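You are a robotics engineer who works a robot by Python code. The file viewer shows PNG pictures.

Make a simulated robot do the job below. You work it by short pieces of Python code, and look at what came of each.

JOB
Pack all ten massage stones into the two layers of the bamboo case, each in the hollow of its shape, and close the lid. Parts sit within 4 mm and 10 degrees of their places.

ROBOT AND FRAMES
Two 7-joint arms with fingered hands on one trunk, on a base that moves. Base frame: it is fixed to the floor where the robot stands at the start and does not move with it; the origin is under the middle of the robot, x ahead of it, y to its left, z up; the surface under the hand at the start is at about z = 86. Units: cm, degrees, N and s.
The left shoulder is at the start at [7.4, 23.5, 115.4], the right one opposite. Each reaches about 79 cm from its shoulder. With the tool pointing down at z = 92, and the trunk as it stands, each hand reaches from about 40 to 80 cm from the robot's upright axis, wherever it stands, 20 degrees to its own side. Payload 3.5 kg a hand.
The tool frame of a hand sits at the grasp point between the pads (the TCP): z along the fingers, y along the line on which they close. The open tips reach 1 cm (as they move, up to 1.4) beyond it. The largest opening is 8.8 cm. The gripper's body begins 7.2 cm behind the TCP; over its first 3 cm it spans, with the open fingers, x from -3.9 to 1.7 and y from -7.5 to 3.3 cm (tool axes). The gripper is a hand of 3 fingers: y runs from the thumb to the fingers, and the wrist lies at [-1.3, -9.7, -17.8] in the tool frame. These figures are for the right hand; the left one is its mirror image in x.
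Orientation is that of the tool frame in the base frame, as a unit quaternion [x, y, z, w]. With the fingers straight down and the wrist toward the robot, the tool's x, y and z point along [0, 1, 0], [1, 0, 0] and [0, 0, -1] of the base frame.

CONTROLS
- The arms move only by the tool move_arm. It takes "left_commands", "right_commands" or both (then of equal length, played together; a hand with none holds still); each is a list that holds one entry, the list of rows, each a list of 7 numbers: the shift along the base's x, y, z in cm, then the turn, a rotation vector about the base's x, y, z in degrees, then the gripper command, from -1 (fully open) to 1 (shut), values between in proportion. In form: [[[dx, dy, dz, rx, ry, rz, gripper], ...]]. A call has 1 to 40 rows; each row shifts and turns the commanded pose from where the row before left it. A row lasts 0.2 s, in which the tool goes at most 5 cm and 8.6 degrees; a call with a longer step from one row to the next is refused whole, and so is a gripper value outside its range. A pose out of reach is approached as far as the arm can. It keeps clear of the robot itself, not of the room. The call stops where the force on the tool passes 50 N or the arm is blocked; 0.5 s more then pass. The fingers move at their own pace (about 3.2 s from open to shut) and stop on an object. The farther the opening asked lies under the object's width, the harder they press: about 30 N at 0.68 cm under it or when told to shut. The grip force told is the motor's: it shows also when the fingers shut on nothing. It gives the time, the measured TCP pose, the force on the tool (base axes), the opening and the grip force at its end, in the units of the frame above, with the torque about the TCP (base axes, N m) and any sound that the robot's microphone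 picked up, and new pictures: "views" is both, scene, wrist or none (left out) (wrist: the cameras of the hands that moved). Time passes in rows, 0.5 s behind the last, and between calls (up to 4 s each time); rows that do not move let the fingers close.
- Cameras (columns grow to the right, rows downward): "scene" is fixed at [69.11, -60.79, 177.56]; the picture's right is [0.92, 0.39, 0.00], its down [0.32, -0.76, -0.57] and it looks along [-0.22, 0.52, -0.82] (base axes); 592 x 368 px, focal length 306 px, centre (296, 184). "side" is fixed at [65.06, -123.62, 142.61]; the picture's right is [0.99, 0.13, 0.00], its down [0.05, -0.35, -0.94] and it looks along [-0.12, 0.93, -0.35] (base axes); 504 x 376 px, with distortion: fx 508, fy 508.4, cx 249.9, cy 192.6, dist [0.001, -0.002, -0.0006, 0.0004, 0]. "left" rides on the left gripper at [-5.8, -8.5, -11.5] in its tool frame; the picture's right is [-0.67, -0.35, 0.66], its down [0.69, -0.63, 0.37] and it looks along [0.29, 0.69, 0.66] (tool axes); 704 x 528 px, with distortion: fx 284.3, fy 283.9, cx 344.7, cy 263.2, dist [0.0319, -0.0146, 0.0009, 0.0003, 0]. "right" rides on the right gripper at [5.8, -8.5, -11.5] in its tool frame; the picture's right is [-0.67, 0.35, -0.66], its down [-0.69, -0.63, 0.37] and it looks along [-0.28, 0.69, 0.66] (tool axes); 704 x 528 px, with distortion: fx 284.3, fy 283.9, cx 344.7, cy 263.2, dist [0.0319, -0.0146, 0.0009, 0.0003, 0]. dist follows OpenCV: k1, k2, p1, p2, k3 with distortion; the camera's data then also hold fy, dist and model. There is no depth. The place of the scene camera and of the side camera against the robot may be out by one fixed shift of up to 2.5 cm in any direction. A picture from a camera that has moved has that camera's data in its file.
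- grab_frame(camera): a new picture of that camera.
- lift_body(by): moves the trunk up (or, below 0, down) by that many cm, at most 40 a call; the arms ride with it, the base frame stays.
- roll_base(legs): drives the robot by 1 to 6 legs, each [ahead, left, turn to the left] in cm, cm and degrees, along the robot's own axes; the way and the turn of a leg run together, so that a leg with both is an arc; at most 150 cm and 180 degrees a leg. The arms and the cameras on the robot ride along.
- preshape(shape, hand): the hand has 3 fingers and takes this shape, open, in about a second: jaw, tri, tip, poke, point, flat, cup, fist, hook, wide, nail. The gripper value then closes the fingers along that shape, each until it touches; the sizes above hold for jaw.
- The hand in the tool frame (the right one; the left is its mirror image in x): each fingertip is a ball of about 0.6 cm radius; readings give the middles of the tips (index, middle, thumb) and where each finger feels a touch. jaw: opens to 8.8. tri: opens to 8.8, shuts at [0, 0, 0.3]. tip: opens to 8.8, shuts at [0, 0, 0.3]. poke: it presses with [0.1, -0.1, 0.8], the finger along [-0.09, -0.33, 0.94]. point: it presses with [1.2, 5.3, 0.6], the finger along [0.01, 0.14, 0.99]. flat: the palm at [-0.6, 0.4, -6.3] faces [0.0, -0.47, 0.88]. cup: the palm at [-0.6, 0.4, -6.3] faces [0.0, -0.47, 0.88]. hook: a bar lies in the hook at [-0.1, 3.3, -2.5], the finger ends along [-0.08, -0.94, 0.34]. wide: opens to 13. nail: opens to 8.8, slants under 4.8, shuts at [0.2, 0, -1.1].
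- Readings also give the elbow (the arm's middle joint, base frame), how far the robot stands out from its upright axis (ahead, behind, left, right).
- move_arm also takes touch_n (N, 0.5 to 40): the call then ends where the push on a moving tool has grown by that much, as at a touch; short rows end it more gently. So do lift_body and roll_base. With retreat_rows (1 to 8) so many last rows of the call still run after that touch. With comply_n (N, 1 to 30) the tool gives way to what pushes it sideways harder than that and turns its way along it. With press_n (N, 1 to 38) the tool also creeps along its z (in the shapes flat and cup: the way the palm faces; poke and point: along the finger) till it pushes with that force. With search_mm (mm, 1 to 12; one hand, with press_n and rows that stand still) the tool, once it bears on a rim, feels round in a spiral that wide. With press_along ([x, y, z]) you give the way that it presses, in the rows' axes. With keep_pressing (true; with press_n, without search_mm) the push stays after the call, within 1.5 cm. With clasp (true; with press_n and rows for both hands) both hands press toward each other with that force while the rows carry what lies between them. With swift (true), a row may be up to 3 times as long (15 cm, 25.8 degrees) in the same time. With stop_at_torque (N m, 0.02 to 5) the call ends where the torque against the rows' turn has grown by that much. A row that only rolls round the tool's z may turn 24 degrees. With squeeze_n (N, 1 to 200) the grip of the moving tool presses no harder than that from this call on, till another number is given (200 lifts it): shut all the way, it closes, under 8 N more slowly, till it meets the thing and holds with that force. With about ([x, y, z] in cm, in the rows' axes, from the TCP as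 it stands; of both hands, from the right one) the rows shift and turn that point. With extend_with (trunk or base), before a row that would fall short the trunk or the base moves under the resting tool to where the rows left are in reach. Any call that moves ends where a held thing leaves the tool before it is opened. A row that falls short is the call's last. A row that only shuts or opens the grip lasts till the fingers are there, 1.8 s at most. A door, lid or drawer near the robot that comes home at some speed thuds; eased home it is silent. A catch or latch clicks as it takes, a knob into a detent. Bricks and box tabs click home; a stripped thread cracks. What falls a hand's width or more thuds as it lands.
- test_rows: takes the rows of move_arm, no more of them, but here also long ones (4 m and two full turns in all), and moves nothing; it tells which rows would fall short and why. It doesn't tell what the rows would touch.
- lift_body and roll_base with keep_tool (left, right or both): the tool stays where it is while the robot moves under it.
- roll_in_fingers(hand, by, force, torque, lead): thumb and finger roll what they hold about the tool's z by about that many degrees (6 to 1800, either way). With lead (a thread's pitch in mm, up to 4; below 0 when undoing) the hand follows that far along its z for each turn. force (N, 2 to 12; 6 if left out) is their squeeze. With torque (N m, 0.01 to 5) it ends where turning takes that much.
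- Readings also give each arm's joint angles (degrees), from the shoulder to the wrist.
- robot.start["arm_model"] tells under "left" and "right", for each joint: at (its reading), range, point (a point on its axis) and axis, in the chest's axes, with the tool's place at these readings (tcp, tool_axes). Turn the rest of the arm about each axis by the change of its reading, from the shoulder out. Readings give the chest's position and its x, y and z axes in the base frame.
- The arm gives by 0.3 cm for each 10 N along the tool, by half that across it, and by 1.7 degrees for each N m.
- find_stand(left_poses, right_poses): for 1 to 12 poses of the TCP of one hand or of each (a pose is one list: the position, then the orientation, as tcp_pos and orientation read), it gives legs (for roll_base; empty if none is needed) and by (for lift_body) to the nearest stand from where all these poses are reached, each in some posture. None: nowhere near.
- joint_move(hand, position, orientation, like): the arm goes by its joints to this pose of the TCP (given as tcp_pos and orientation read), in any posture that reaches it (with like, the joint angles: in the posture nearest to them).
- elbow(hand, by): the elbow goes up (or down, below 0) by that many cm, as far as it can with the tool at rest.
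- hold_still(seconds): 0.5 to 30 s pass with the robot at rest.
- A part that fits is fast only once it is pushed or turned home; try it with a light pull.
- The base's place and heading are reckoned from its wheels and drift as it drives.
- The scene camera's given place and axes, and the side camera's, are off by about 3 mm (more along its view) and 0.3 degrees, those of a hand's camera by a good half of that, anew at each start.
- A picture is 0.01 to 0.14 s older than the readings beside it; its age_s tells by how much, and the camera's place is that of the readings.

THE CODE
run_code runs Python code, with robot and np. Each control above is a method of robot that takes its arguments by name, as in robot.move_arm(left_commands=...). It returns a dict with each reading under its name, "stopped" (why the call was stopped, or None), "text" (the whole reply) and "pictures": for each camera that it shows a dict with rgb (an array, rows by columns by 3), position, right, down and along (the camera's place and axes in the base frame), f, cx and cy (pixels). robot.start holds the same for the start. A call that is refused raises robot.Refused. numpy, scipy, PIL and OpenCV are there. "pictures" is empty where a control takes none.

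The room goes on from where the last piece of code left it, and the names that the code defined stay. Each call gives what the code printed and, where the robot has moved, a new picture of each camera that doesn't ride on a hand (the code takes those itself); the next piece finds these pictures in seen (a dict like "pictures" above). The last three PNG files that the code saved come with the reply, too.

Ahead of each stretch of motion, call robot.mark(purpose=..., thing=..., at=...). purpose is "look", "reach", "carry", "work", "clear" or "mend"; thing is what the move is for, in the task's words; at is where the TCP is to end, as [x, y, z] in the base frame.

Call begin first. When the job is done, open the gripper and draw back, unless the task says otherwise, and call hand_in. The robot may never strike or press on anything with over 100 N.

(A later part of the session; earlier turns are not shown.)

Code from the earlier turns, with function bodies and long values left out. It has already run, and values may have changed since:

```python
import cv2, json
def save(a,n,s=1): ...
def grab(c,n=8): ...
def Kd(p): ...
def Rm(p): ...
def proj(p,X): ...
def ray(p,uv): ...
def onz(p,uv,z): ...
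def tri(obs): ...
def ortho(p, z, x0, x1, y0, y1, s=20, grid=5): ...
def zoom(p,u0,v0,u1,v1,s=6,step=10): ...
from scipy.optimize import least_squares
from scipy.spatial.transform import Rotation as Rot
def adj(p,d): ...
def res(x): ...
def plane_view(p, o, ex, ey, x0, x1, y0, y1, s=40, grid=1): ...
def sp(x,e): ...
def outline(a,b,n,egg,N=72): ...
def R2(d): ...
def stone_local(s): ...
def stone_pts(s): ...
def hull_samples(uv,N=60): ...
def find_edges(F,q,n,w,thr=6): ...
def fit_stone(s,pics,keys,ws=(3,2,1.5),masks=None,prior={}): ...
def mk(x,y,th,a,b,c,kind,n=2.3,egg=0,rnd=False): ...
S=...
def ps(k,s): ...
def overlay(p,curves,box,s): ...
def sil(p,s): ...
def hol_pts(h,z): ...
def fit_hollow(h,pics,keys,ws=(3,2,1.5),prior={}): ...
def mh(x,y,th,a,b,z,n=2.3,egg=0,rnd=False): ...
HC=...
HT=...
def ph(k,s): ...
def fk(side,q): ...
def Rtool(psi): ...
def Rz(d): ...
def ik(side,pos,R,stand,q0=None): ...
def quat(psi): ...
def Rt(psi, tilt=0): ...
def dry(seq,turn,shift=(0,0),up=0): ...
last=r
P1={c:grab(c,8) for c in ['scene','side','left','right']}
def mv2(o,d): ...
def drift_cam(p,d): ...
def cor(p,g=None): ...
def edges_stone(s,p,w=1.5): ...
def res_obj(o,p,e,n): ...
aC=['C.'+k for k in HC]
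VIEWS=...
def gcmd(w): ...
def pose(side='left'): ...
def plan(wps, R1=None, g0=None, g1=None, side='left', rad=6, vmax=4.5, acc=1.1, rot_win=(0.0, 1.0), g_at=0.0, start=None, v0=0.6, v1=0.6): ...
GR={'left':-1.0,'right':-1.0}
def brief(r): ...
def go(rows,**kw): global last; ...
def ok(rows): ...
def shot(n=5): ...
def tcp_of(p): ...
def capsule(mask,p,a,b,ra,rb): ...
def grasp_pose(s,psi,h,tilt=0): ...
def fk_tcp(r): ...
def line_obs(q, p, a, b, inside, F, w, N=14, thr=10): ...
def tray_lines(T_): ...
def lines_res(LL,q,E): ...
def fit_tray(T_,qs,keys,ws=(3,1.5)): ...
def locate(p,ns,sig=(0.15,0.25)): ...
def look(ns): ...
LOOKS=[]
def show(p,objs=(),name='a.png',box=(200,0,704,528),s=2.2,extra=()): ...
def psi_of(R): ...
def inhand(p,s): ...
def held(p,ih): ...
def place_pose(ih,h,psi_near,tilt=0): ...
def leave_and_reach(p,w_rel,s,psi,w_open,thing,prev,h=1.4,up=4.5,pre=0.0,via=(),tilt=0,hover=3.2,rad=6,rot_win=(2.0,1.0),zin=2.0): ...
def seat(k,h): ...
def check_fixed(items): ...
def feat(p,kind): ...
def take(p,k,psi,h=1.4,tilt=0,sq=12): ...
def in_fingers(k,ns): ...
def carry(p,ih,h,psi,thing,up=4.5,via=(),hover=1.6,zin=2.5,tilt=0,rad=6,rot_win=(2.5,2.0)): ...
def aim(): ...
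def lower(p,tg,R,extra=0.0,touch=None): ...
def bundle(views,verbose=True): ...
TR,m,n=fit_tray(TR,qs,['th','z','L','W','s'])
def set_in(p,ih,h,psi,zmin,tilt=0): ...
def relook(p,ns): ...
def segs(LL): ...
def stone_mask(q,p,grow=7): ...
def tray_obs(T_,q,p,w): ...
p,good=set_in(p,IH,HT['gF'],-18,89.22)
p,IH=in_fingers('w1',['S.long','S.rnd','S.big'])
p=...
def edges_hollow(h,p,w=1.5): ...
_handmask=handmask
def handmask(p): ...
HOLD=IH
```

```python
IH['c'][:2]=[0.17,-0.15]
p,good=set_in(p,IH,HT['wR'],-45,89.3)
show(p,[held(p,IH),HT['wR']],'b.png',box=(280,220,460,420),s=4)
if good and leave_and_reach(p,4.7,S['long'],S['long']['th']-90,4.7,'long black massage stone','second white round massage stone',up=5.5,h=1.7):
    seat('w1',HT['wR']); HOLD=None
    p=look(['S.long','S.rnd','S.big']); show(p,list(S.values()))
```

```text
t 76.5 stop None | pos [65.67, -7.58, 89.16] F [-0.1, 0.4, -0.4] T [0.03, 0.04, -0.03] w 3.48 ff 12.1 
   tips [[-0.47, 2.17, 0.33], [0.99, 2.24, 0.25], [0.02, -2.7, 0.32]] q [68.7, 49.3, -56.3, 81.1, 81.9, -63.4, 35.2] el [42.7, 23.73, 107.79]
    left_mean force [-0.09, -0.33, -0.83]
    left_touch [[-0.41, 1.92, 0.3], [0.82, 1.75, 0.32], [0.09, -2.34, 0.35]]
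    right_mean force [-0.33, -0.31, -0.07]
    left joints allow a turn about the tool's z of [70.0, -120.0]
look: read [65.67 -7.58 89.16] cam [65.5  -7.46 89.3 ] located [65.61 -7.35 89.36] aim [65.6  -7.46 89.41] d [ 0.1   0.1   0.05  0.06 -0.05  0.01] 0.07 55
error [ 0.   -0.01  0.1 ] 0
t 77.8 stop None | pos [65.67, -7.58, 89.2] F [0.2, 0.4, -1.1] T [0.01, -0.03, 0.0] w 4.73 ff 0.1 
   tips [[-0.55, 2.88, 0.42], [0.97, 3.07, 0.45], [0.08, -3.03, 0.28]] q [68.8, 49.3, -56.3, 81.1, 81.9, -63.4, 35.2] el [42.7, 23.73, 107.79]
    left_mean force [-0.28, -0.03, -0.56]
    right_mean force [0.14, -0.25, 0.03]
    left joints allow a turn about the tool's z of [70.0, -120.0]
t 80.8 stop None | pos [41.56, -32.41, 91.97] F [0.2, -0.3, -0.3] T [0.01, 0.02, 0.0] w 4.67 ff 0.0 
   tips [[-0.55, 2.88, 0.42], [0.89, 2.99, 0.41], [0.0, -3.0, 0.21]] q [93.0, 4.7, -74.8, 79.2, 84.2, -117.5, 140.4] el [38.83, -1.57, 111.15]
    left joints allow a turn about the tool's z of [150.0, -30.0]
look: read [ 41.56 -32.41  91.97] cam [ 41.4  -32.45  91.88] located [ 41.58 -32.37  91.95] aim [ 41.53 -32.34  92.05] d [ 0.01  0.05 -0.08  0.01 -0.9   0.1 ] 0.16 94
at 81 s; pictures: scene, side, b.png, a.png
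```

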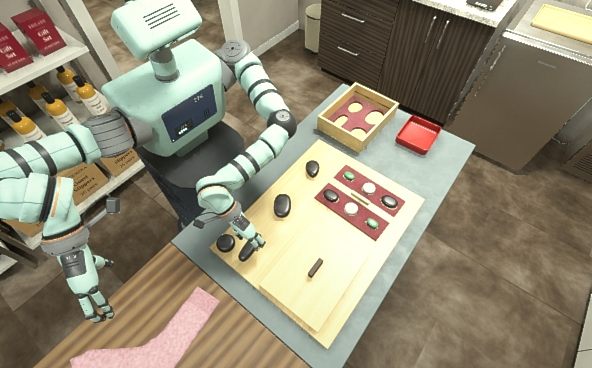

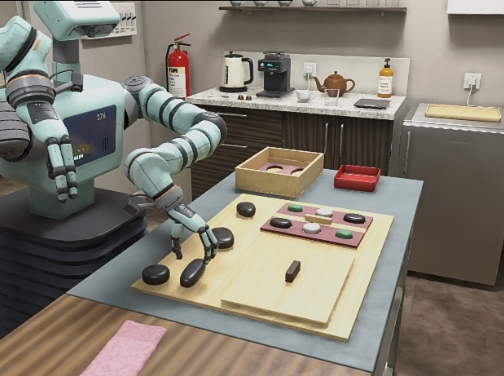

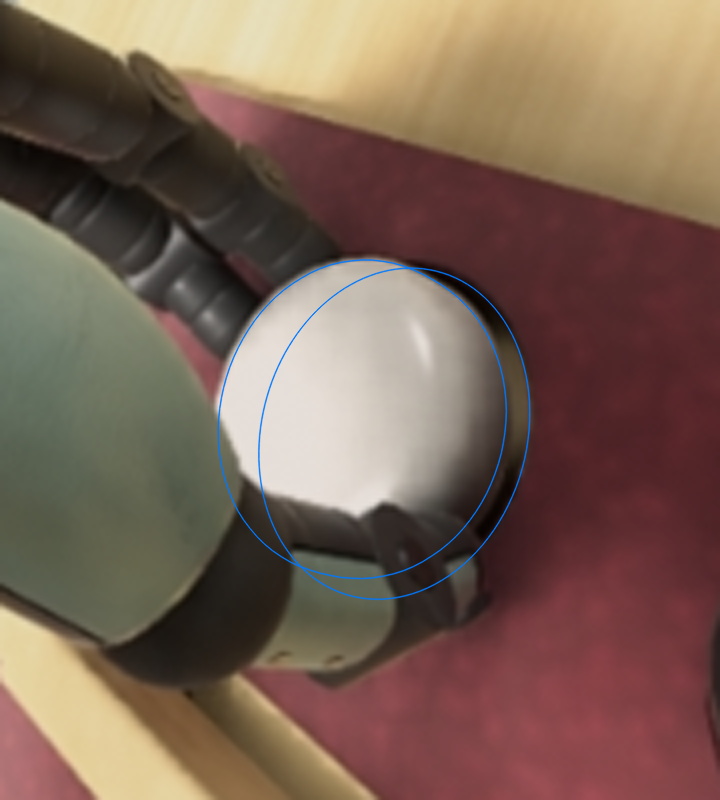

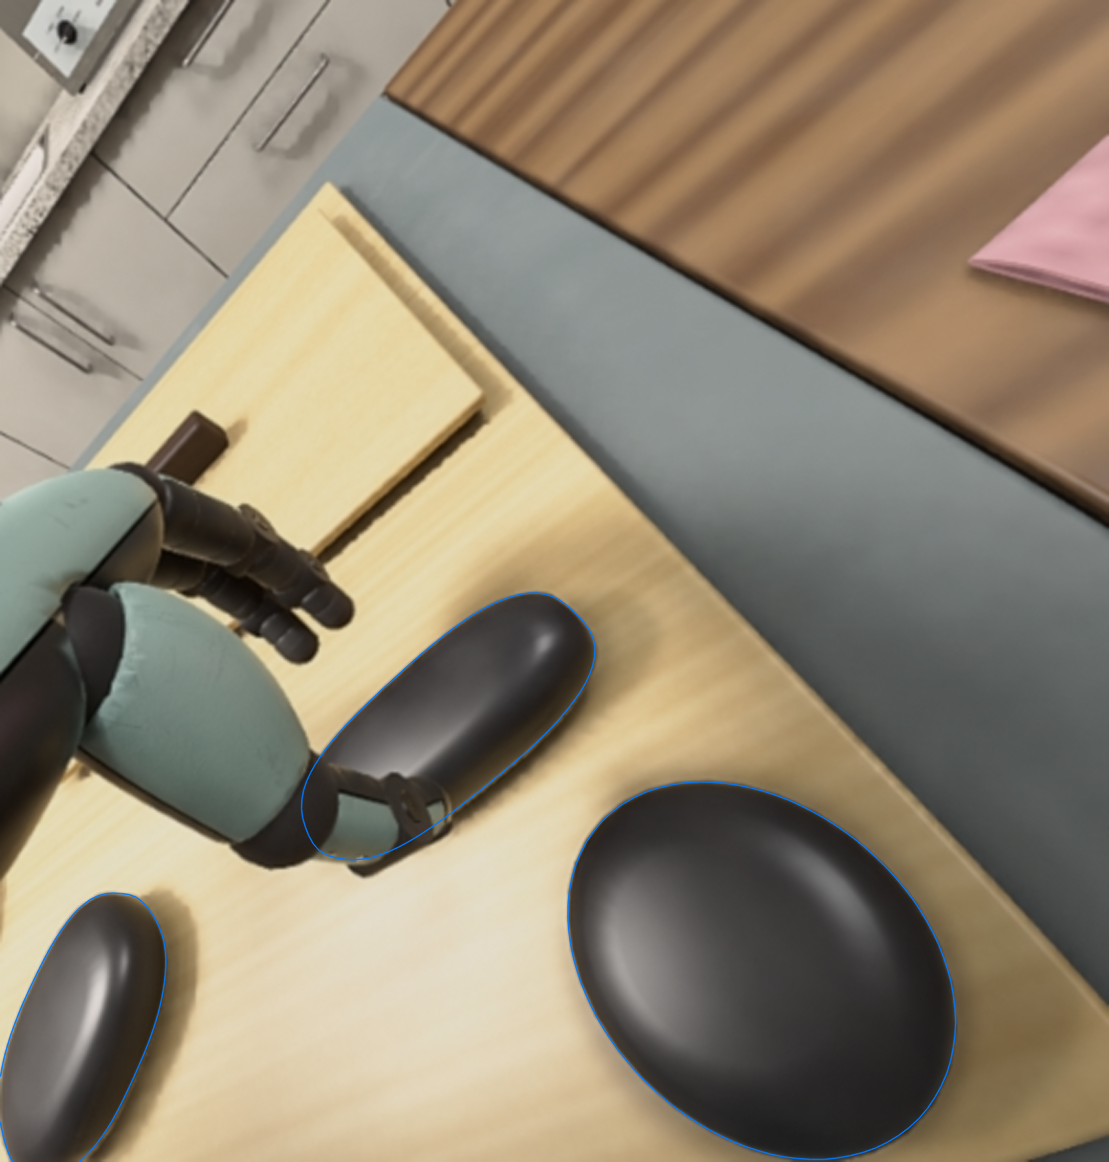

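```python
def case_lines(C):
    u=np.r_[R2(C['th'])[:,1],0]; w=np.r_[R2(C['th'])[:,0],0]; c=np.array([C['x'],C['y'],C['z']]); L,W,t=C['L'],C['W'],C['t']; out=[]
    f=np.array([C['x'],C['y'],C['zf']]); Lf=L-t-C['lw']
    for g in (1,-1):
        out+=[(c+w*g*W-u*L,c+w*g*W+u*L,-w*g,'rim'),(c+u*g*L-w*W,c+u*g*L+w*W,-u*g,'rim'),
              (c+w*g*(W-t)-u*(L-t),c+w*g*(W-t)+u*(L-t),w*g,'in'),(c+u*g*(L-t)-w*(W-t),c+u*g*(L-t)+w*(W-t),u*g,'inL'),
              (f+w*g*(W-t)-u*Lf,f+w*g*(W-t)+u*Lf,-w*g,'felt'),(f+u*g*Lf-w*(W-t),f+u*g*Lf+w*(W-t),-u*g,'felt')]
    return out
USE_FELT=True
def case_obs(C,q,p,w):
    rgb=p['rgb'].astype(np.float32); E=[]; pp={**p,'mask':stone_mask(q,p,5 if p['name']=='left' else 1)}
    Ff=200*(rgb[...,1]-rgb[...,2])/(rgb.sum(2)/3+10)
    u=np.r_[R2(C['th'])[:,1],0]; w_=np.r_[R2(C['th'])[:,0],0]; c=np.array([C['x'],C['y'],C['z']])
    for j,(a,b,ins,kind) in enumerate(case_lines(C)):
        side=(q['position']-a)@ins
        if kind=='inL' and side>-1: continue
        o=line_obs(q,pp,a,b,ins,Ff if kind=='felt' else -(rgb[...,0]*0.6+rgb[...,1]*0.4),w,N=22,thr=6)
        if not o: continue
        if kind=='felt':
            if not USE_FELT or side<0.5: continue
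            X=a+o[0][:,None]*(b-a); Y=X+(q['position']-X)*((C['z']-X[:,2])/(q['position'][2]-X[:,2]))[:,None]-c
            vis=(np.abs(Y@u)<C['L']-C['t']-0.3)&(np.abs(Y@w_)<C['W']-C['t']-0.1)
            if vis.sum()<2: continue
            o=tuple(x[vis] for x in o)
        E.append((j,)+o)
    return E
def fit_case(C,qs,keys,ws=(3,1.5)):
    C=dict(C)
    for w in ws:
        EE=[(q,case_obs(C,q,q,w if q['name']=='left' else min(w,1.5))) for q in qs]
        r=least_squares(lambda x:np.concatenate(sum([lines_res(case_lines({**C,**dict(zip(keys,x))}),q,E) for q,E in EE],[])),[C[k] for k in keys],loss='soft_l1',f_scale=0.3); C.update(zip(keys,map(float,r.x)))
    print({k:round(v,2) for k,v in C.items()},np.median(np.abs(r.fun)).round(2),len(r.fun)); return C
CS=dict(x=54.5,y=34.6,th=-16.0,z=93.1,L=13.35,W=10.35,t=0.8,lw=0.8,zf=87.77)
qs=[adj(cor(VIEWS[i][0]),locate(*VIEWS[i])[0]) for i in(2,4,6)]+[cor(P1['scene']),cor(P1['side'])]
CS=fit_case(CS,qs,list(CS))
CS0=fit_case(CS,qs[3:],['x','y','th'])
for k,h in HC.items(): print(k,R2(-CS['th'])@[h['x']-CS['x'],h['y']-CS['y']])
show({**VIEWS[2][0],'q':qs[0]},list(HC.values()),box=(300,230,620,510),s=4,extra=segs(case_lines(CS)));
```

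```text
{'x': 54.61, 'y': 34.69, 'th': -16.01, 'z': 93.03, 'L': 13.41, 'W': 10.4, 't': 0.97, 'lw': 0.9, 'zf': 87.82} 0.21 620
{'x': 54.62, 'y': 34.67, 'th': -16.06, 'z': 93.03, 'L': 13.41, 'W': 10.4, 't': 0.97, 'lw': 0.9, 'zf': 87.82} 0.21 342
big [4.69 5.71]
rnd [ 4.68 -5.94]
egg [-4.75  5.68]
long [-4.78 -5.94]
at 81 s; pictures: a.png
```

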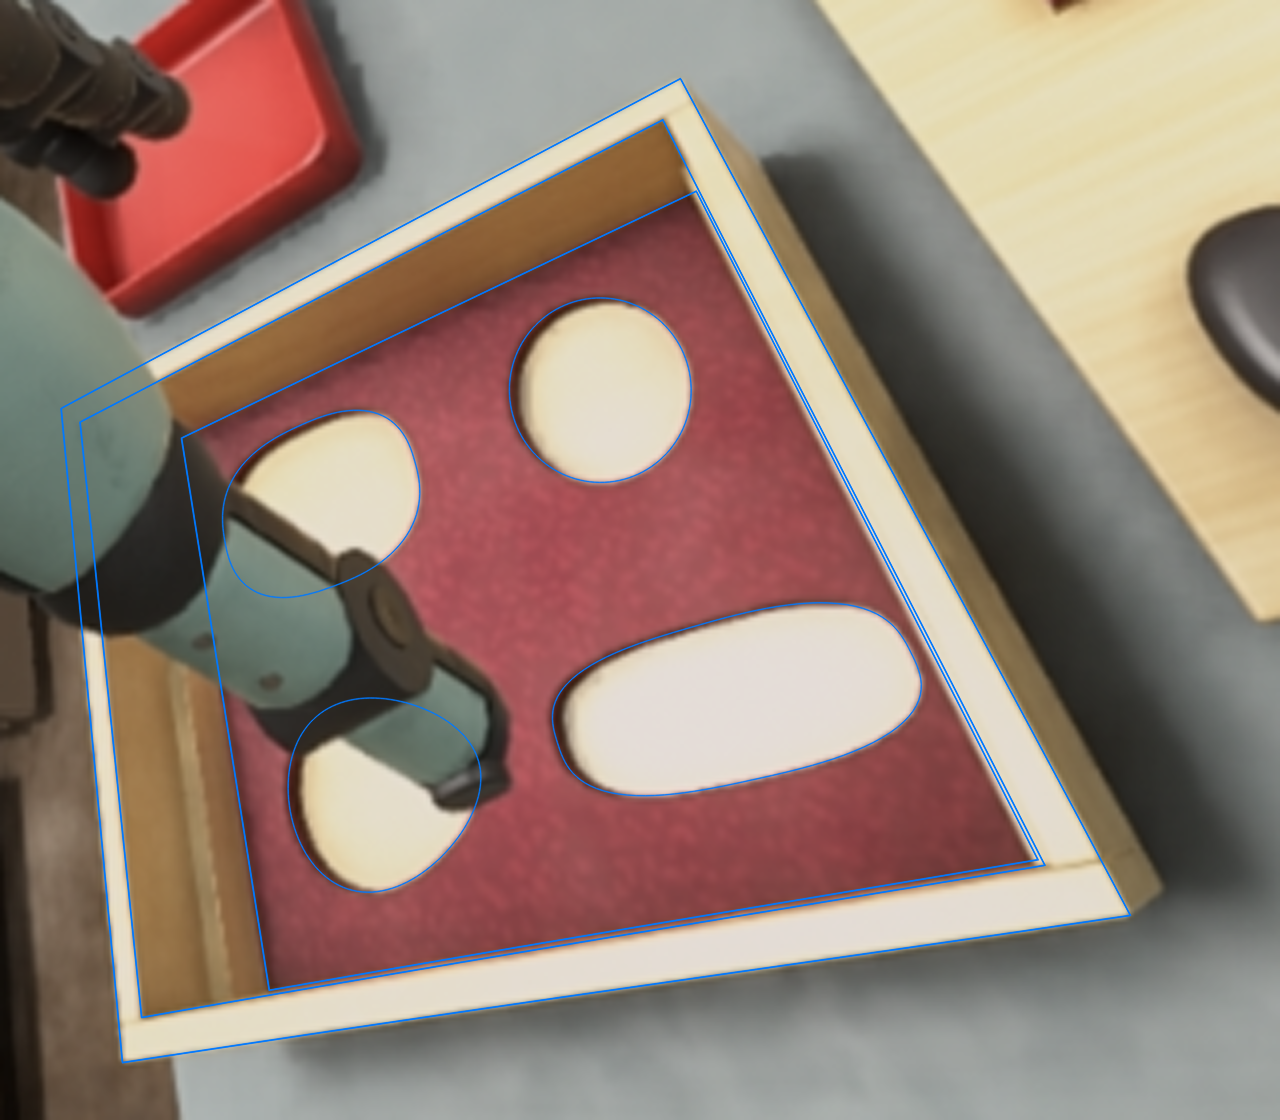

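```python
CS.update(L=13.34,W=10.33,t=0.85,lw=0.9,x=54.57,y=34.64)
locate.__defaults__=((0.15,0.12),)
relook(p,p['ns']); p['tl']=(p['tl']+p['aim'])/2; p['Rl']=p['R']
take(p,'long',S['long']['th']-90,h=1.72,sq=15)
p,IH=in_fingers('long',['S.rnd','S.big','S.long']); HOLD=IH
show(p,[held(p,IH)],'b.png',box=(280,200,500,420),s=4)
if None not in last.get('left_touch',[None]) and 2.5<last['left_gripper_width']<3.8:
    if carry(p,IH,HC['long'],-16,'long black massage stone',up=8,via=[[55,-2,99]],hover=2.0,zin=9,rad=[5,16,4.5],rot_win=(3,12)):
        p=look(['case']+aC); ps('held',held(p,IH)); show(p,[held(p,IH)]+list(HC.values()),extra=segs(case_lines(CS)),box=(120,0,704,528),s=2)
```

```text
located [ 41.58 -32.38  91.94] [ 0.02  0.05 -0.08  0.03 -0.84  0.09] 0.15 94
t 83.5 stop None | pos [41.54, -32.36, 88.68] F [-0.4, 0.3, 0.2] T [-0.02, 0.03, 0.04] w 2.94 ff 15.4 
   tips [[-0.52, 1.98, 0.25], [0.93, 1.94, 0.34], [0.05, -2.29, 0.14]] q [90.0, 3.3, -76.8, 77.0, 79.9, -113.9, 139.4] el [37.91, -1.7, 109.52]
    left_touch [[-0.45, 1.62, 0.4], [0.95, 1.64, 0.3], [-0.04, -1.9, 0.24]]
    left joints allow a turn about the tool's z of [140.0, -30.0]
look: read [ 41.54 -32.36  88.68] cam [ 41.47 -32.43  88.74] located [ 41.62 -32.41  88.88] aim [ 41.54 -32.41  88.89] d [-0.04  0.08  0.01 -0.35 -0.95 -0.  ] 0.32 75
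moved [-0.52  0.03  7.68] 31 1.36 in hand [ 0.08 -0.63  0.6 ] 97.4
t 88.7 stop None | pos [48.98, 29.91, 90.89] F [0.1, -0.1, -1.2] T [0.02, 0.0, -0.03] w 2.82 ff 14.9 
   tips [[-0.56, 1.9, 0.3], [1.02, 2.02, 0.29], [0.05, -2.29, 0.14]] q [36.3, 123.7, -67.4, 123.3, 86.6, -10.2, 25.3] el [20.76, 42.14, 128.32]
    left_touch [[-0.54, 1.61, 0.33], [1.0, 1.63, 0.28], [0.05, -1.97, 0.18]]
    left joints allow a turn about the tool's z of [0.0, 0.0]
target [48.92 29.97 89.  ]
look: read [48.98 29.91 90.89] cam [48.88 29.95 90.97] located [48.95 29.97 90.94] aim [48.88 30.   91.  ] d [ 0.   -0.02 -0.1   0.29 -0.32 -0.07] 0.31 235
held x=48.40 y=30.30 th=74.01 a=4.96 b=1.78 c=1.43 n=2.79 egg=0.00 m=3.23 z0=88.91 rms=1.36 ne=31.00
at 89 s; pictures: scene, side, b.png, a.png
```

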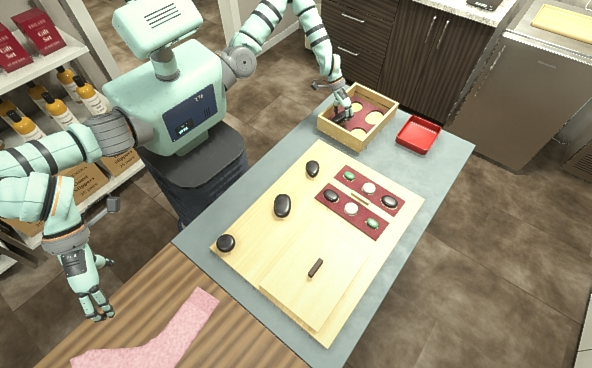

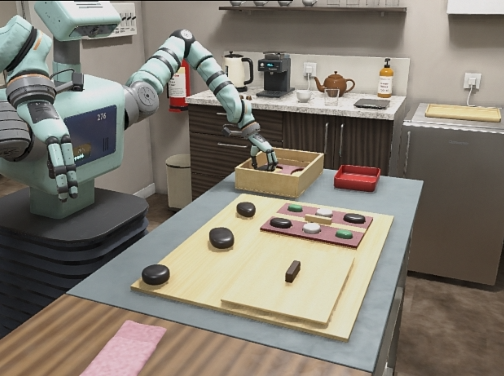

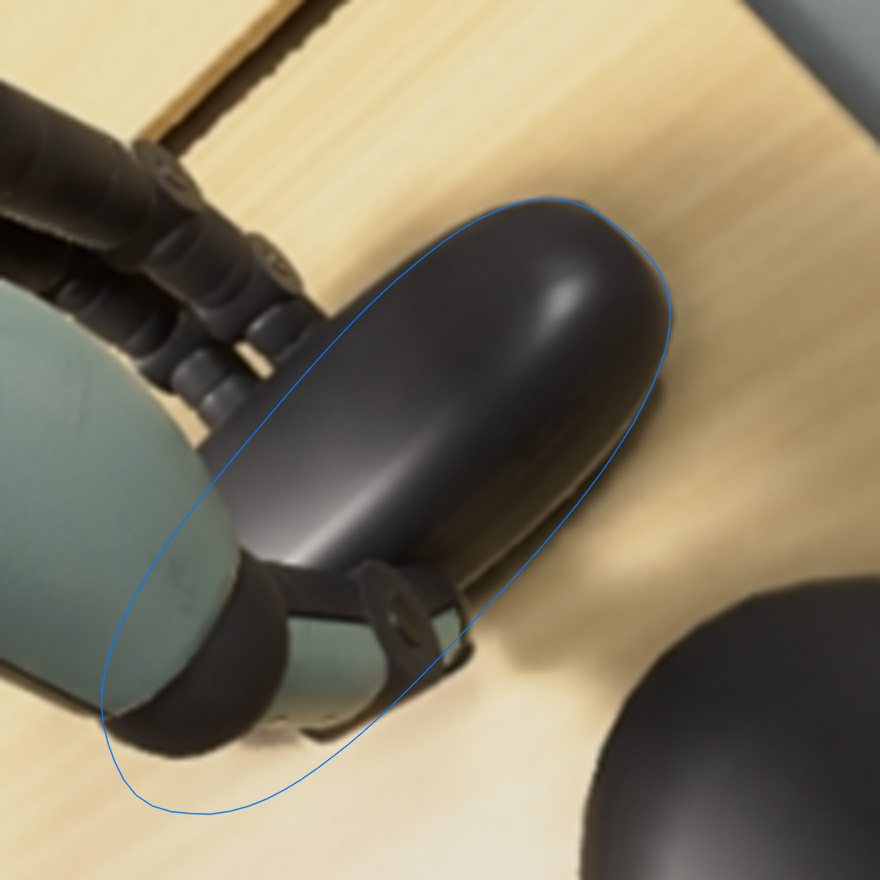

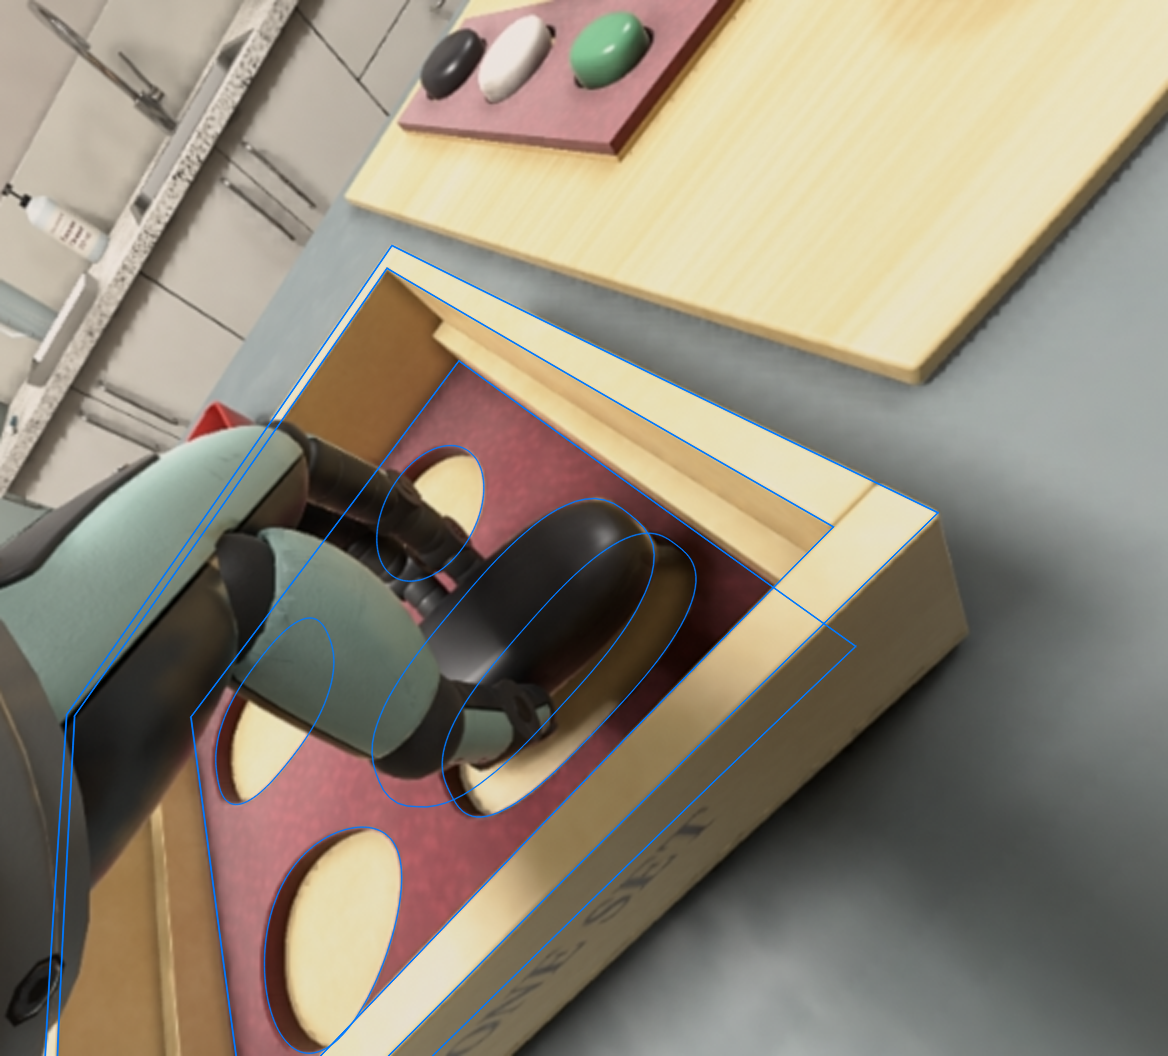

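```python
pg=LOOKS[-2]
IH=inhand(pg,S['long']); print(IH['c'],IH['dth']); HOLD=IH
a=show(pg,[held(pg,IH)],None,box=(290,220,480,420),s=4)
p['mask']=handmask(p); relook(p,p['ns'])
b=show(p,[held(p,IH),HC['long']],None,box=(290,220,480,420),s=4)
gam=lambda im:(255*(im/255.)**0.6).astype(np.uint8)
save(gam(np.hstack([a,b])),'a.png')
tg,R=place_pose(IH,HC['long'],-16); d=tg-p['tl']; print(d,psi_of(R),psi_of(p['Rl']))
rows=plan([p['tl']+[d[0],d[1],d[2]*0.35],tg],R,start=(p['tl'],p['R']),vmax=0.6,v0=0.5,v1=0.1,acc=0.2,rad=0.3,rot_win=(0,1.2)); print(np.array(rows)); print(ok(rows))
CP=np.array(last['chest position']); CA=np.array(last['chest axes']).T
print(ik('left',fk_tcp(last)+d,R,(0,0,0,0),last['left_joint angles']))
```

```text
[ 0.11 -0.11  0.61] 89.72719825271828
located [48.95 29.97 90.94] [ 0.   -0.02 -0.09  0.29 -0.32 -0.07] 0.31 236
[-0.5   0.18 -1.94] -15.723647277852708 -23.39776171258262
[[-0.3   0.11 -0.41 -0.05 -0.04  4.68  1.  ]
 [-0.19  0.07 -0.5  -0.04 -0.03  3.11  1.  ]
 [-0.    0.   -0.51 -0.   -0.    0.    1.  ]
 [ 0.    0.   -0.34 -0.   -0.    0.    1.  ]
 [ 0.    0.   -0.17 -0.   -0.    0.    1.  ]]
True
(array([ 51.51, 121.  , -83.48, 126.  ,  51.47, -17.67,  65.8 ]), np.float64(0.002428152397162661), array([ 20.38,  43.25, 126.77]))
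at 89 s; pictures: scene, side, a.png
```

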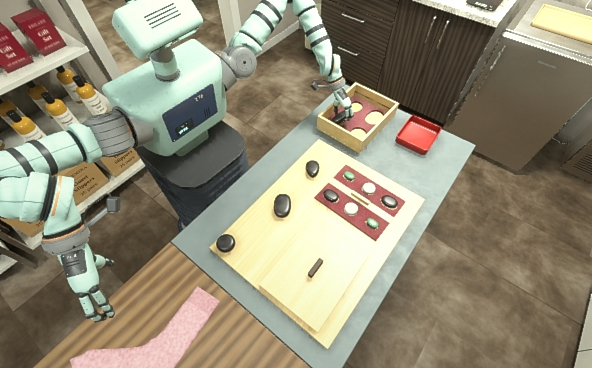

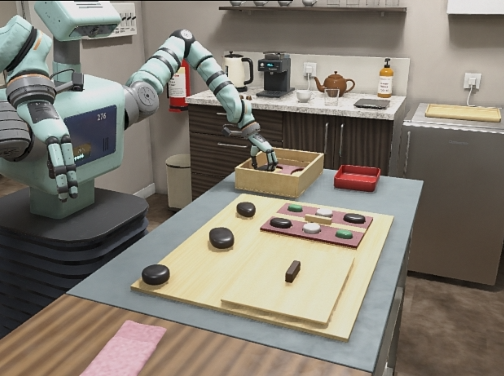

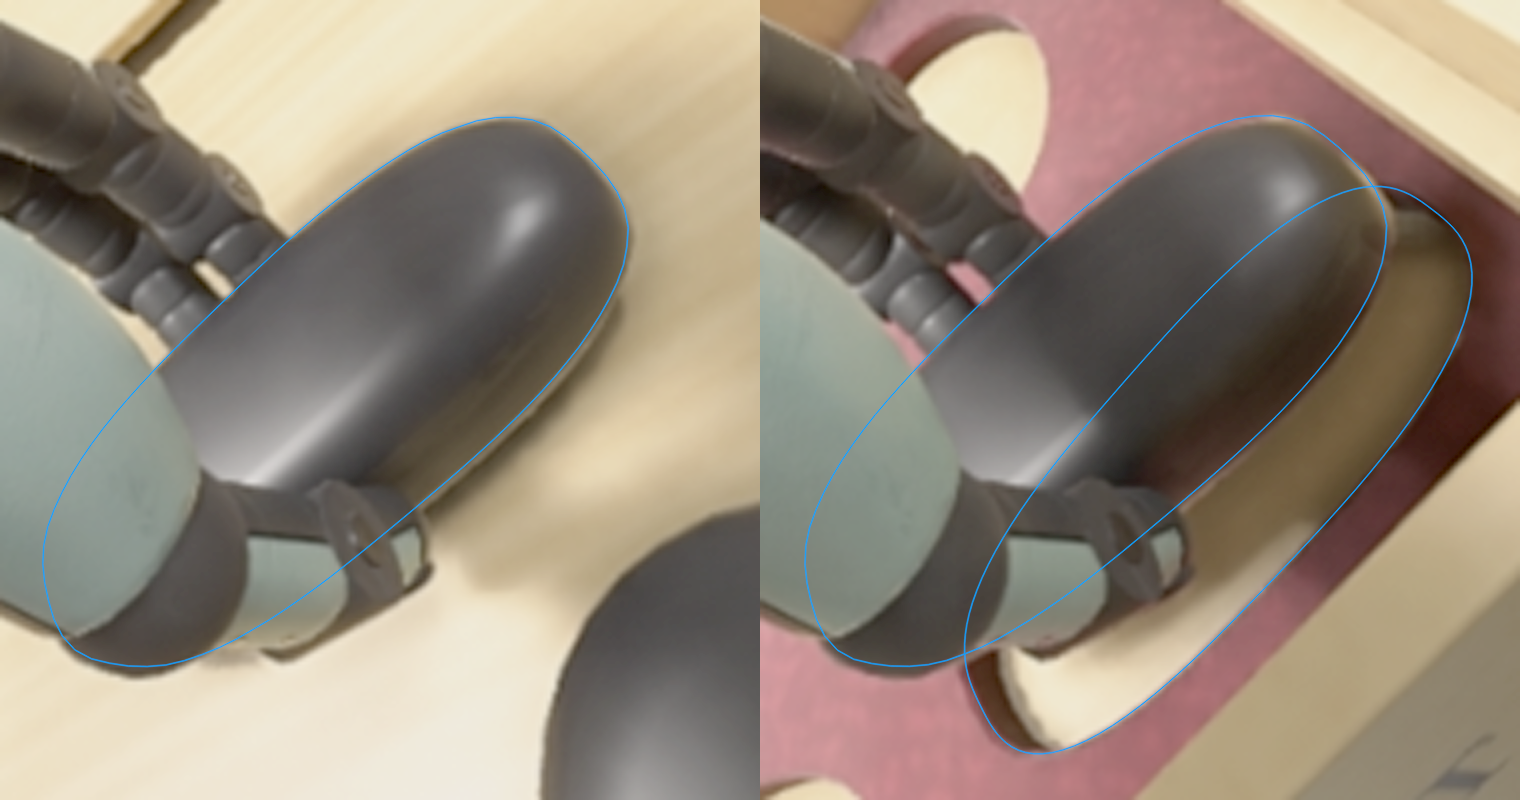

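```python
rv=Rot.from_matrix(R@p['R'].T).as_rotvec(degrees=True)
rows=[[float(x) for x in np.r_[d[0]/5,d[1]/5,-0.14,rv/5,1]] for i in range(5)]+[[0,0,z,0,0,0,1] for z in(-0.25,-0.4,-0.35,-0.2,0,0)]
r=go(rows,touch_n=6)
p=look(p['ns']); s=held(p,IH); ps('held',s); ph('h',HC['long']); show(p,[s]+list(HC.values()),extra=segs(case_lines(CS)),box=(120,0,704,528),s=2);
```

```text
t 91.1 stop None | pos [48.47, 29.97, 89.08] F [0.2, 0.7, -1.6] T [0.03, 0.01, -0.02] w 2.82 ff 15.0 
   tips [[-0.56, 1.9, 0.3], [1.02, 2.02, 0.29], [0.05, -2.29, 0.14]] q [48.6, 121.3, -80.7, 126.1, 50.5, -17.5, 67.4] el [20.69, 43.37, 126.61]
    left_mean force [-0.26, -0.3, -2.1]
    left_touch [[-0.51, 1.62, 0.33], [0.99, 1.57, 0.27], [-0.01, -2.06, 0.17]]
    right_mean force [0.03, -0.29, -0.01]
    left joints allow a turn about the tool's z of [0.0, -80.0]
look: read [48.47 29.97 89.08] cam [48.33 30.04 89.14] located [48.54 30.16 89.05] aim [48.38 30.2  89.1 ] d [ 0.11  0.06 -0.19  0.31 -0.49  0.02] 0.3 167
held x=48.47 y=30.31 th=74.35 a=4.96 b=1.78 c=1.43 n=2.79 egg=0.00 m=3.23 z0=87.01 rms=0.14 ne=120.00
h x=48.37 y=30.30 th=-106.00 a=5.12 b=1.95 z=87.77 d=0.81 n=2.80 egg=0.00 rms=0.09 ne=93.00
at 91 s; pictures: scene, side, a.png
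```

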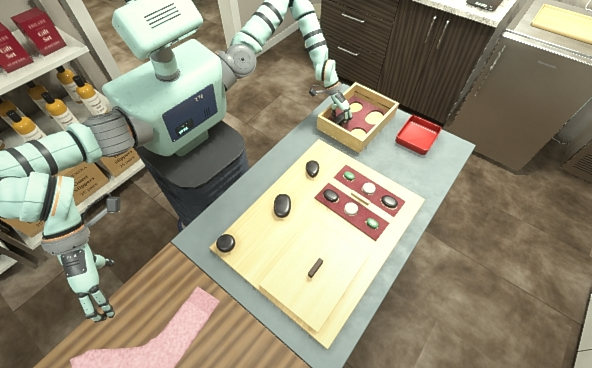

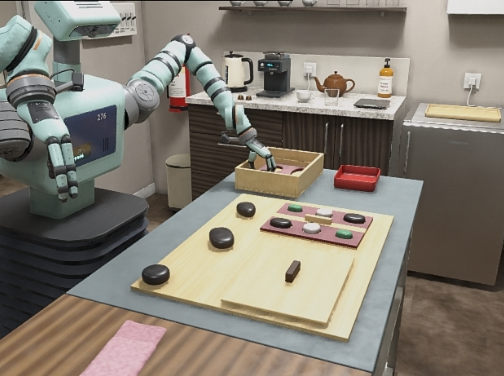

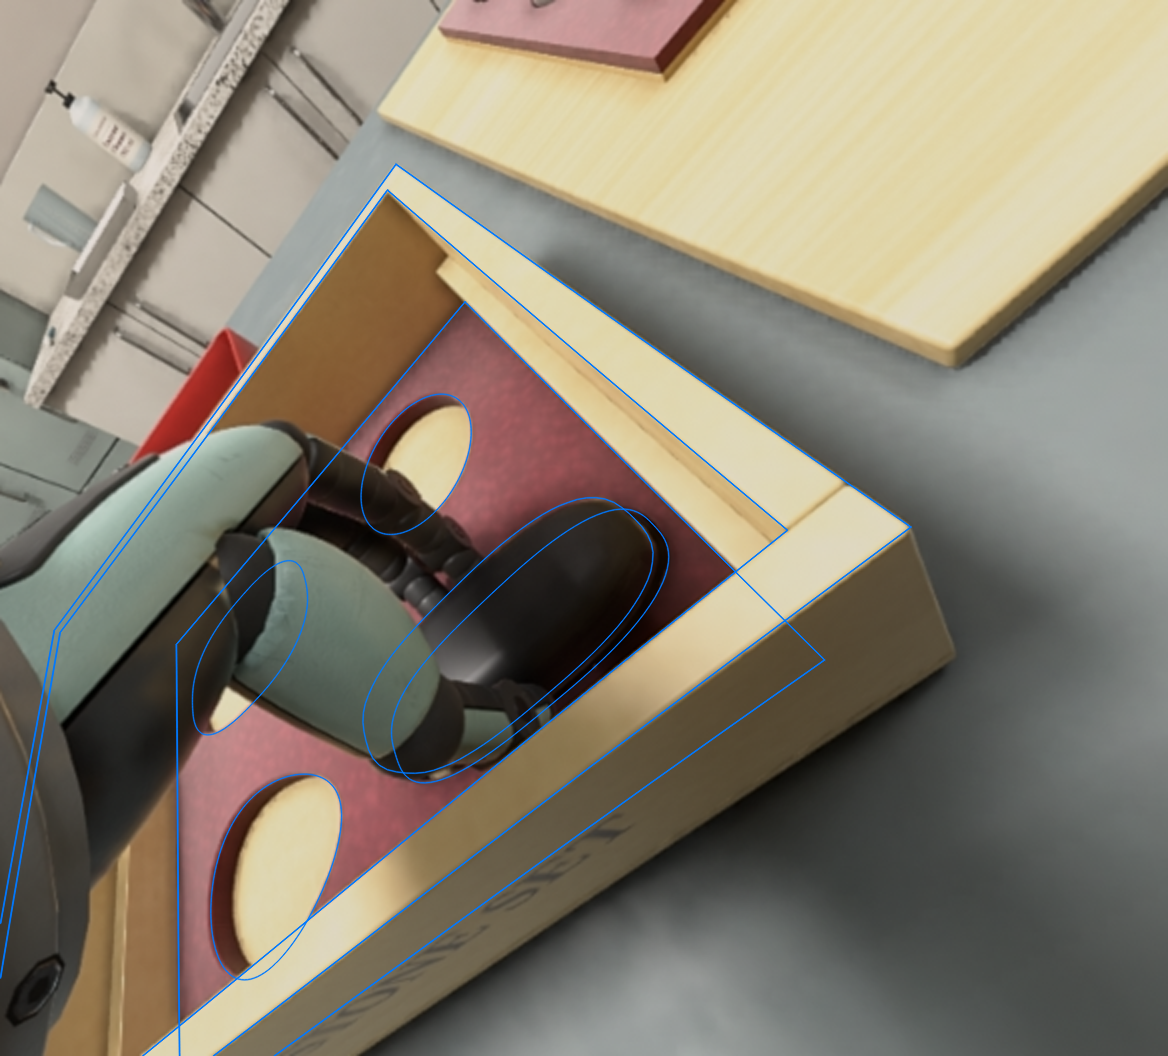

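```python
e=S['egg']; EG={**e,'x':e['x']-0.4*np.cos(np.radians(e['th'])),'y':e['y']-0.4*np.sin(np.radians(e['th']))}
def chain(seq):
    a=p['aim'].copy(); R0=p['R']; rows=[]
    for q,Q in seq:
        q=np.array(q,float); rows.append([float(x) for x in np.r_[q-a,Rot.from_matrix(Q@R0.T).as_rotvec(degrees=True),GR['left']]]); a,R0=q,Q
    return ok(rows)
TILT=None
for tl_ in (0,6,12,16):
    A_=Rt(e['th']+90,tl_); B_=Rt(-16,tl_); h=HC['egg']
    g=chain([(p['aim']+[0,0,8],p['R']),([EG['x'],EG['y'],97],A_),([EG['x'],EG['y'],88.6],A_),([EG['x'],EG['y'],98],A_),([h['x'],h['y'],98],B_),([h['x'],h['y'],88.8],B_),([h['x'],h['y'],98],B_),([55,10,98],Rt(-35)),([44.2,-15,96],Rt(-54)),([44.2,-15,88.6],Rt(-54))]); print(tl_,g)
    print(ik('left',[EG['x'],EG['y'],89],A_,(0,0,0,0),[70,80,-70,130,80,-100,150]))
```

```text
left hand would fall short: row 3 (row 3: joint 7 at its end (1 is at the shoulder); short by 1.9 cm and 0.0 degrees; another posture of the arm reaches the last pose; with extend_with the robot looks for a place from which the rows are in reach)
0 False
(array([  81.54,   64.24,  -85.83,  129.76,   90.04, -119.02,  169.  ]), np.float64(0.862739929508132), array([ 41.64,  28.42, 115.33]))
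6 True
(array([ 124.28,   45.67, -134.91,  125.84,   90.44,  -79.23,  169.  ]), np.float64(0.10526312369083256), array([ 41.  ,  15.44, 130.29]))
12 True
(array([ 100.66,   55.21, -105.76,  123.12,  102.05, -114.18,  169.  ]), np.float64(0.002402683833000605), array([ 43.33,  21.79, 121.16]))
16 True
(array([  97.85,   53.72, -102.09,  120.58,  107.25, -121.09,  169.  ]), np.float64(0.001249853673452805), array([ 43.62,  21.34, 119.83]))
at 91 s; pictures: scene, side
```

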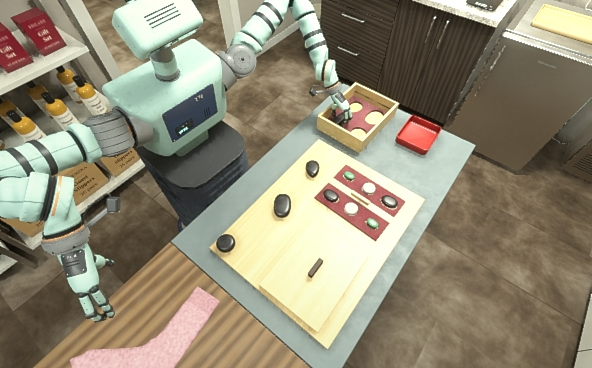

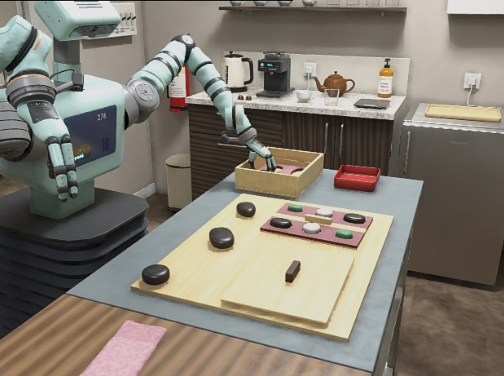

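```python
if leave_and_reach(p,3.9,EG,24.5,6.0,'egg-shaped massage stone','long black massage stone',up=9,h=1.7,tilt=12,zin=4.5,rad=[4,5],rot_win=(6,1)):
    seat('long',HC['long']); HOLD=None
    p=look(['tray','S.egg','S.big']); show(p,list(S.values()),extra=segs(tray_lines(TR)))
    F_=[cor(grab(c,8)) for c in('scene','side')]; fit_case(CS,F_,['x','y','th'])
    save(overlay(F_[0],[sil(F_[0],S['long'])],(305,75,410,160),9),'b.png')
```

```text
t 92.3 stop None | pos [48.43, 30.02, 89.05] F [-0.6, 0.2, 0.1] T [-0.01, 0.0, -0.01] w 4.02 ff 0.1 
   tips [[-0.57, 2.54, 0.25], [1.01, 2.53, 0.29], [0.01, -2.9, 0.27]] q [48.6, 121.2, -80.8, 126.0, 50.3, -17.4, 67.5] el [20.69, 43.37, 126.61]
    left_mean force [0.15, 0.01, -1.16]
    right_mean force [0.11, -0.17, -0.19]
    left joints allow a turn about the tool's z of [0.0, -80.0]
t 95.2 stop None | pos [47.51, 3.37, 92.03] F [1.1, 0.2, -0.5] T [-0.01, -0.01, 0.05] w 5.85 ff 0.0 
   tips [[-0.49, 3.62, 0.27], [0.87, 3.61, 0.4], [0.07, -3.71, 0.18]] q [93.4, 58.9, -90.8, 126.4, 111.3, -131.2, 173.0] el [43.23, 24.38, 118.88]
    left joints allow a turn about the tool's z of [180.0, 0.0]
look: read [47.51  3.37 92.03] cam [47.55  3.48 92.02] located [47.61  3.47 92.07] aim [47.58  3.52 91.99] d [ 0.04 -0.    0.04  0.02 -0.01 -0.1 ] 0.14 85
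{'x': 54.62, 'y': 34.65, 'th': -16.03, 'z': 93.03, 'L': 13.34, 'W': 10.33, 't': 0.85, 'lw': 0.9, 'zf': 87.82} 0.3 343
at 95 s; pictures: scene, side, a.png, b.png
```

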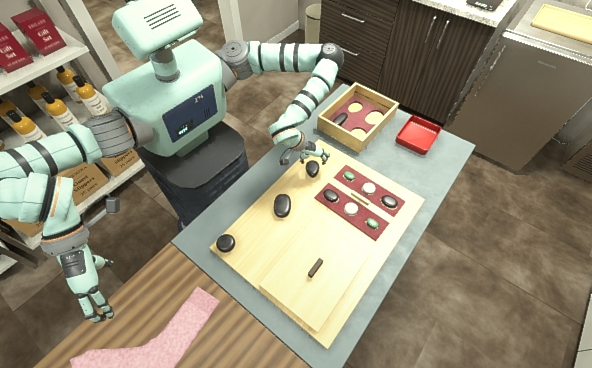

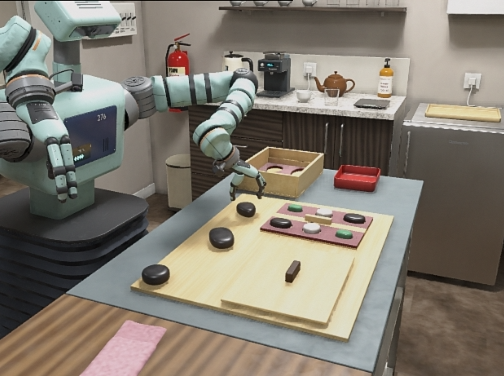

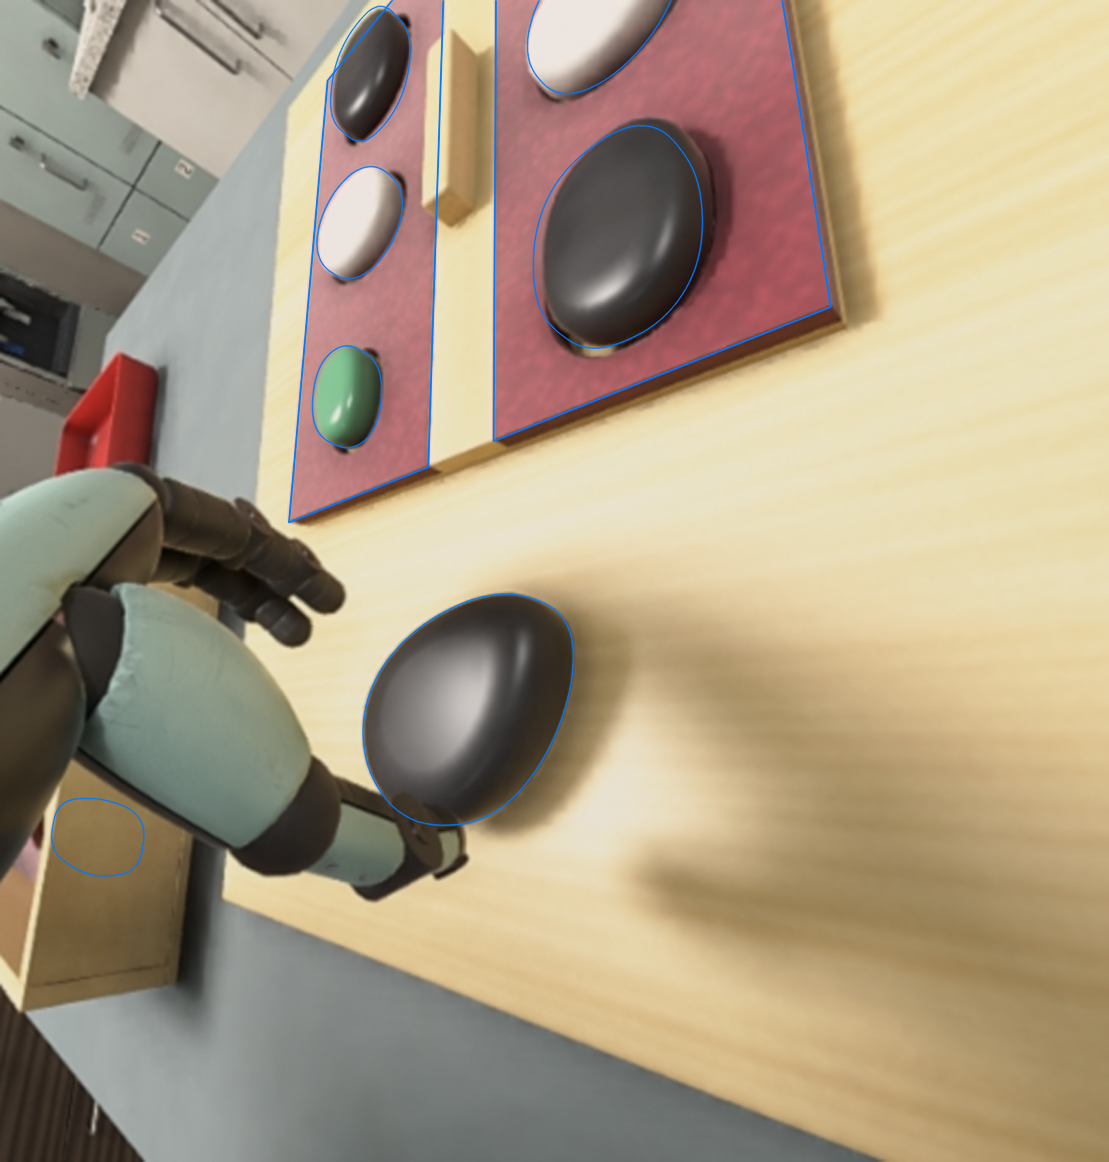

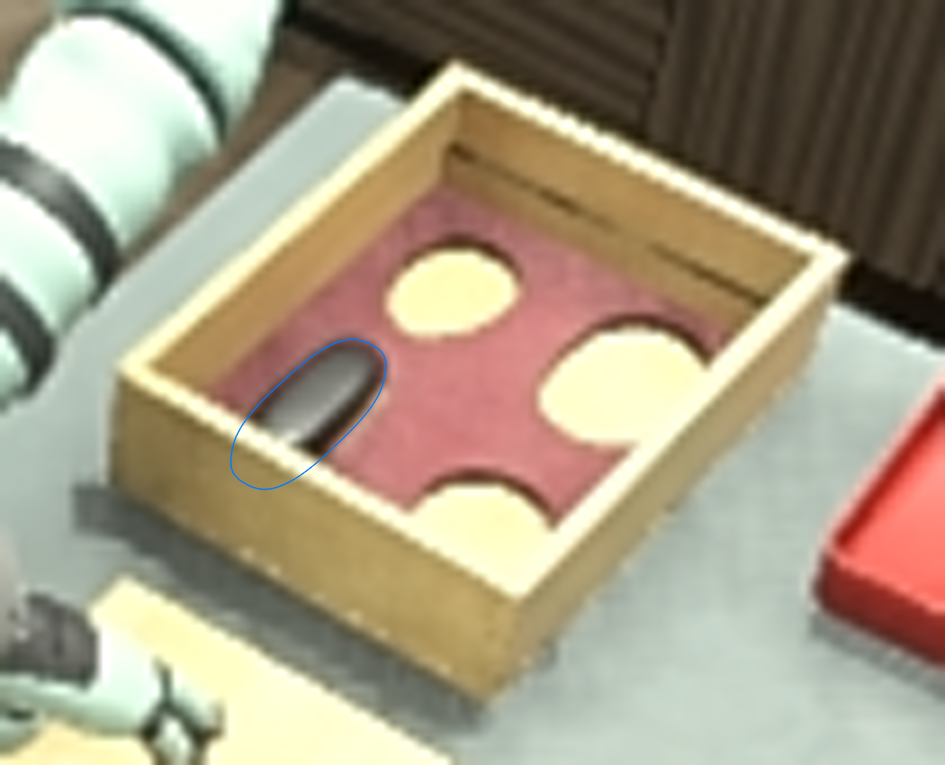

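```python
def take(p,s,psi,h=1.4,tilt=0,sq=12):
    tg,R=grasp_pose(s,psi,h,tilt); a=p['tl']; d=tg-a
    rows=plan([a+[d[0],d[1],d[2]*0.45],tg],R,start=(a,p['R']),vmax=1.3,acc=0.5,v1=0.2,rad=0.6,rot_win=(0,1.5))
    if not ok(rows): return False
    go(rows+[[0]*6+[1.0]],squeeze_n=sq); print('target',tg); return True
if take(p,EG,24.5,h=1.72,tilt=12,sq=15):
    p=look(['tray','S.egg']); IH=inhand(p,S['egg']); HOLD=IH; print(IH['c'],IH['dth'])
    save(gam(show(p,[held(p,IH)],None,box=(280,200,500,420),s=4)),'a.png')
```

```text
t 98.1 stop None | pos [47.61, 3.44, 88.58] F [-0.5, -0.6, 0.2] T [0.01, 0.04, -0.01] w 4.3 ff 15.3 
   tips [[-0.58, 2.83, 0.41], [0.82, 2.89, 0.29], [0.0, -2.86, 0.36]] q [88.7, 56.8, -92.0, 124.6, 104.9, -129.1, 173.3] el [43.19, 23.84, 116.46]
    left_touch [[-0.35, 2.48, 0.33], [0.9, 2.47, 0.24], [0.06, -2.46, 0.31]]
    left joints allow a turn about the tool's z of [190.0, 0.0]
target [47.63  3.48 88.78]
look: read [47.61  3.44 88.58] cam [47.56  3.37 88.71] located [47.54  3.36 88.74] aim [47.6   3.58 88.78] d [-0.   -0.01  0.05 -0.09 -0.01  0.12] 0.2 59
[-0.24  0.09  0.43] -89.3047484301835
at 98 s; pictures: scene, side, a.png
```

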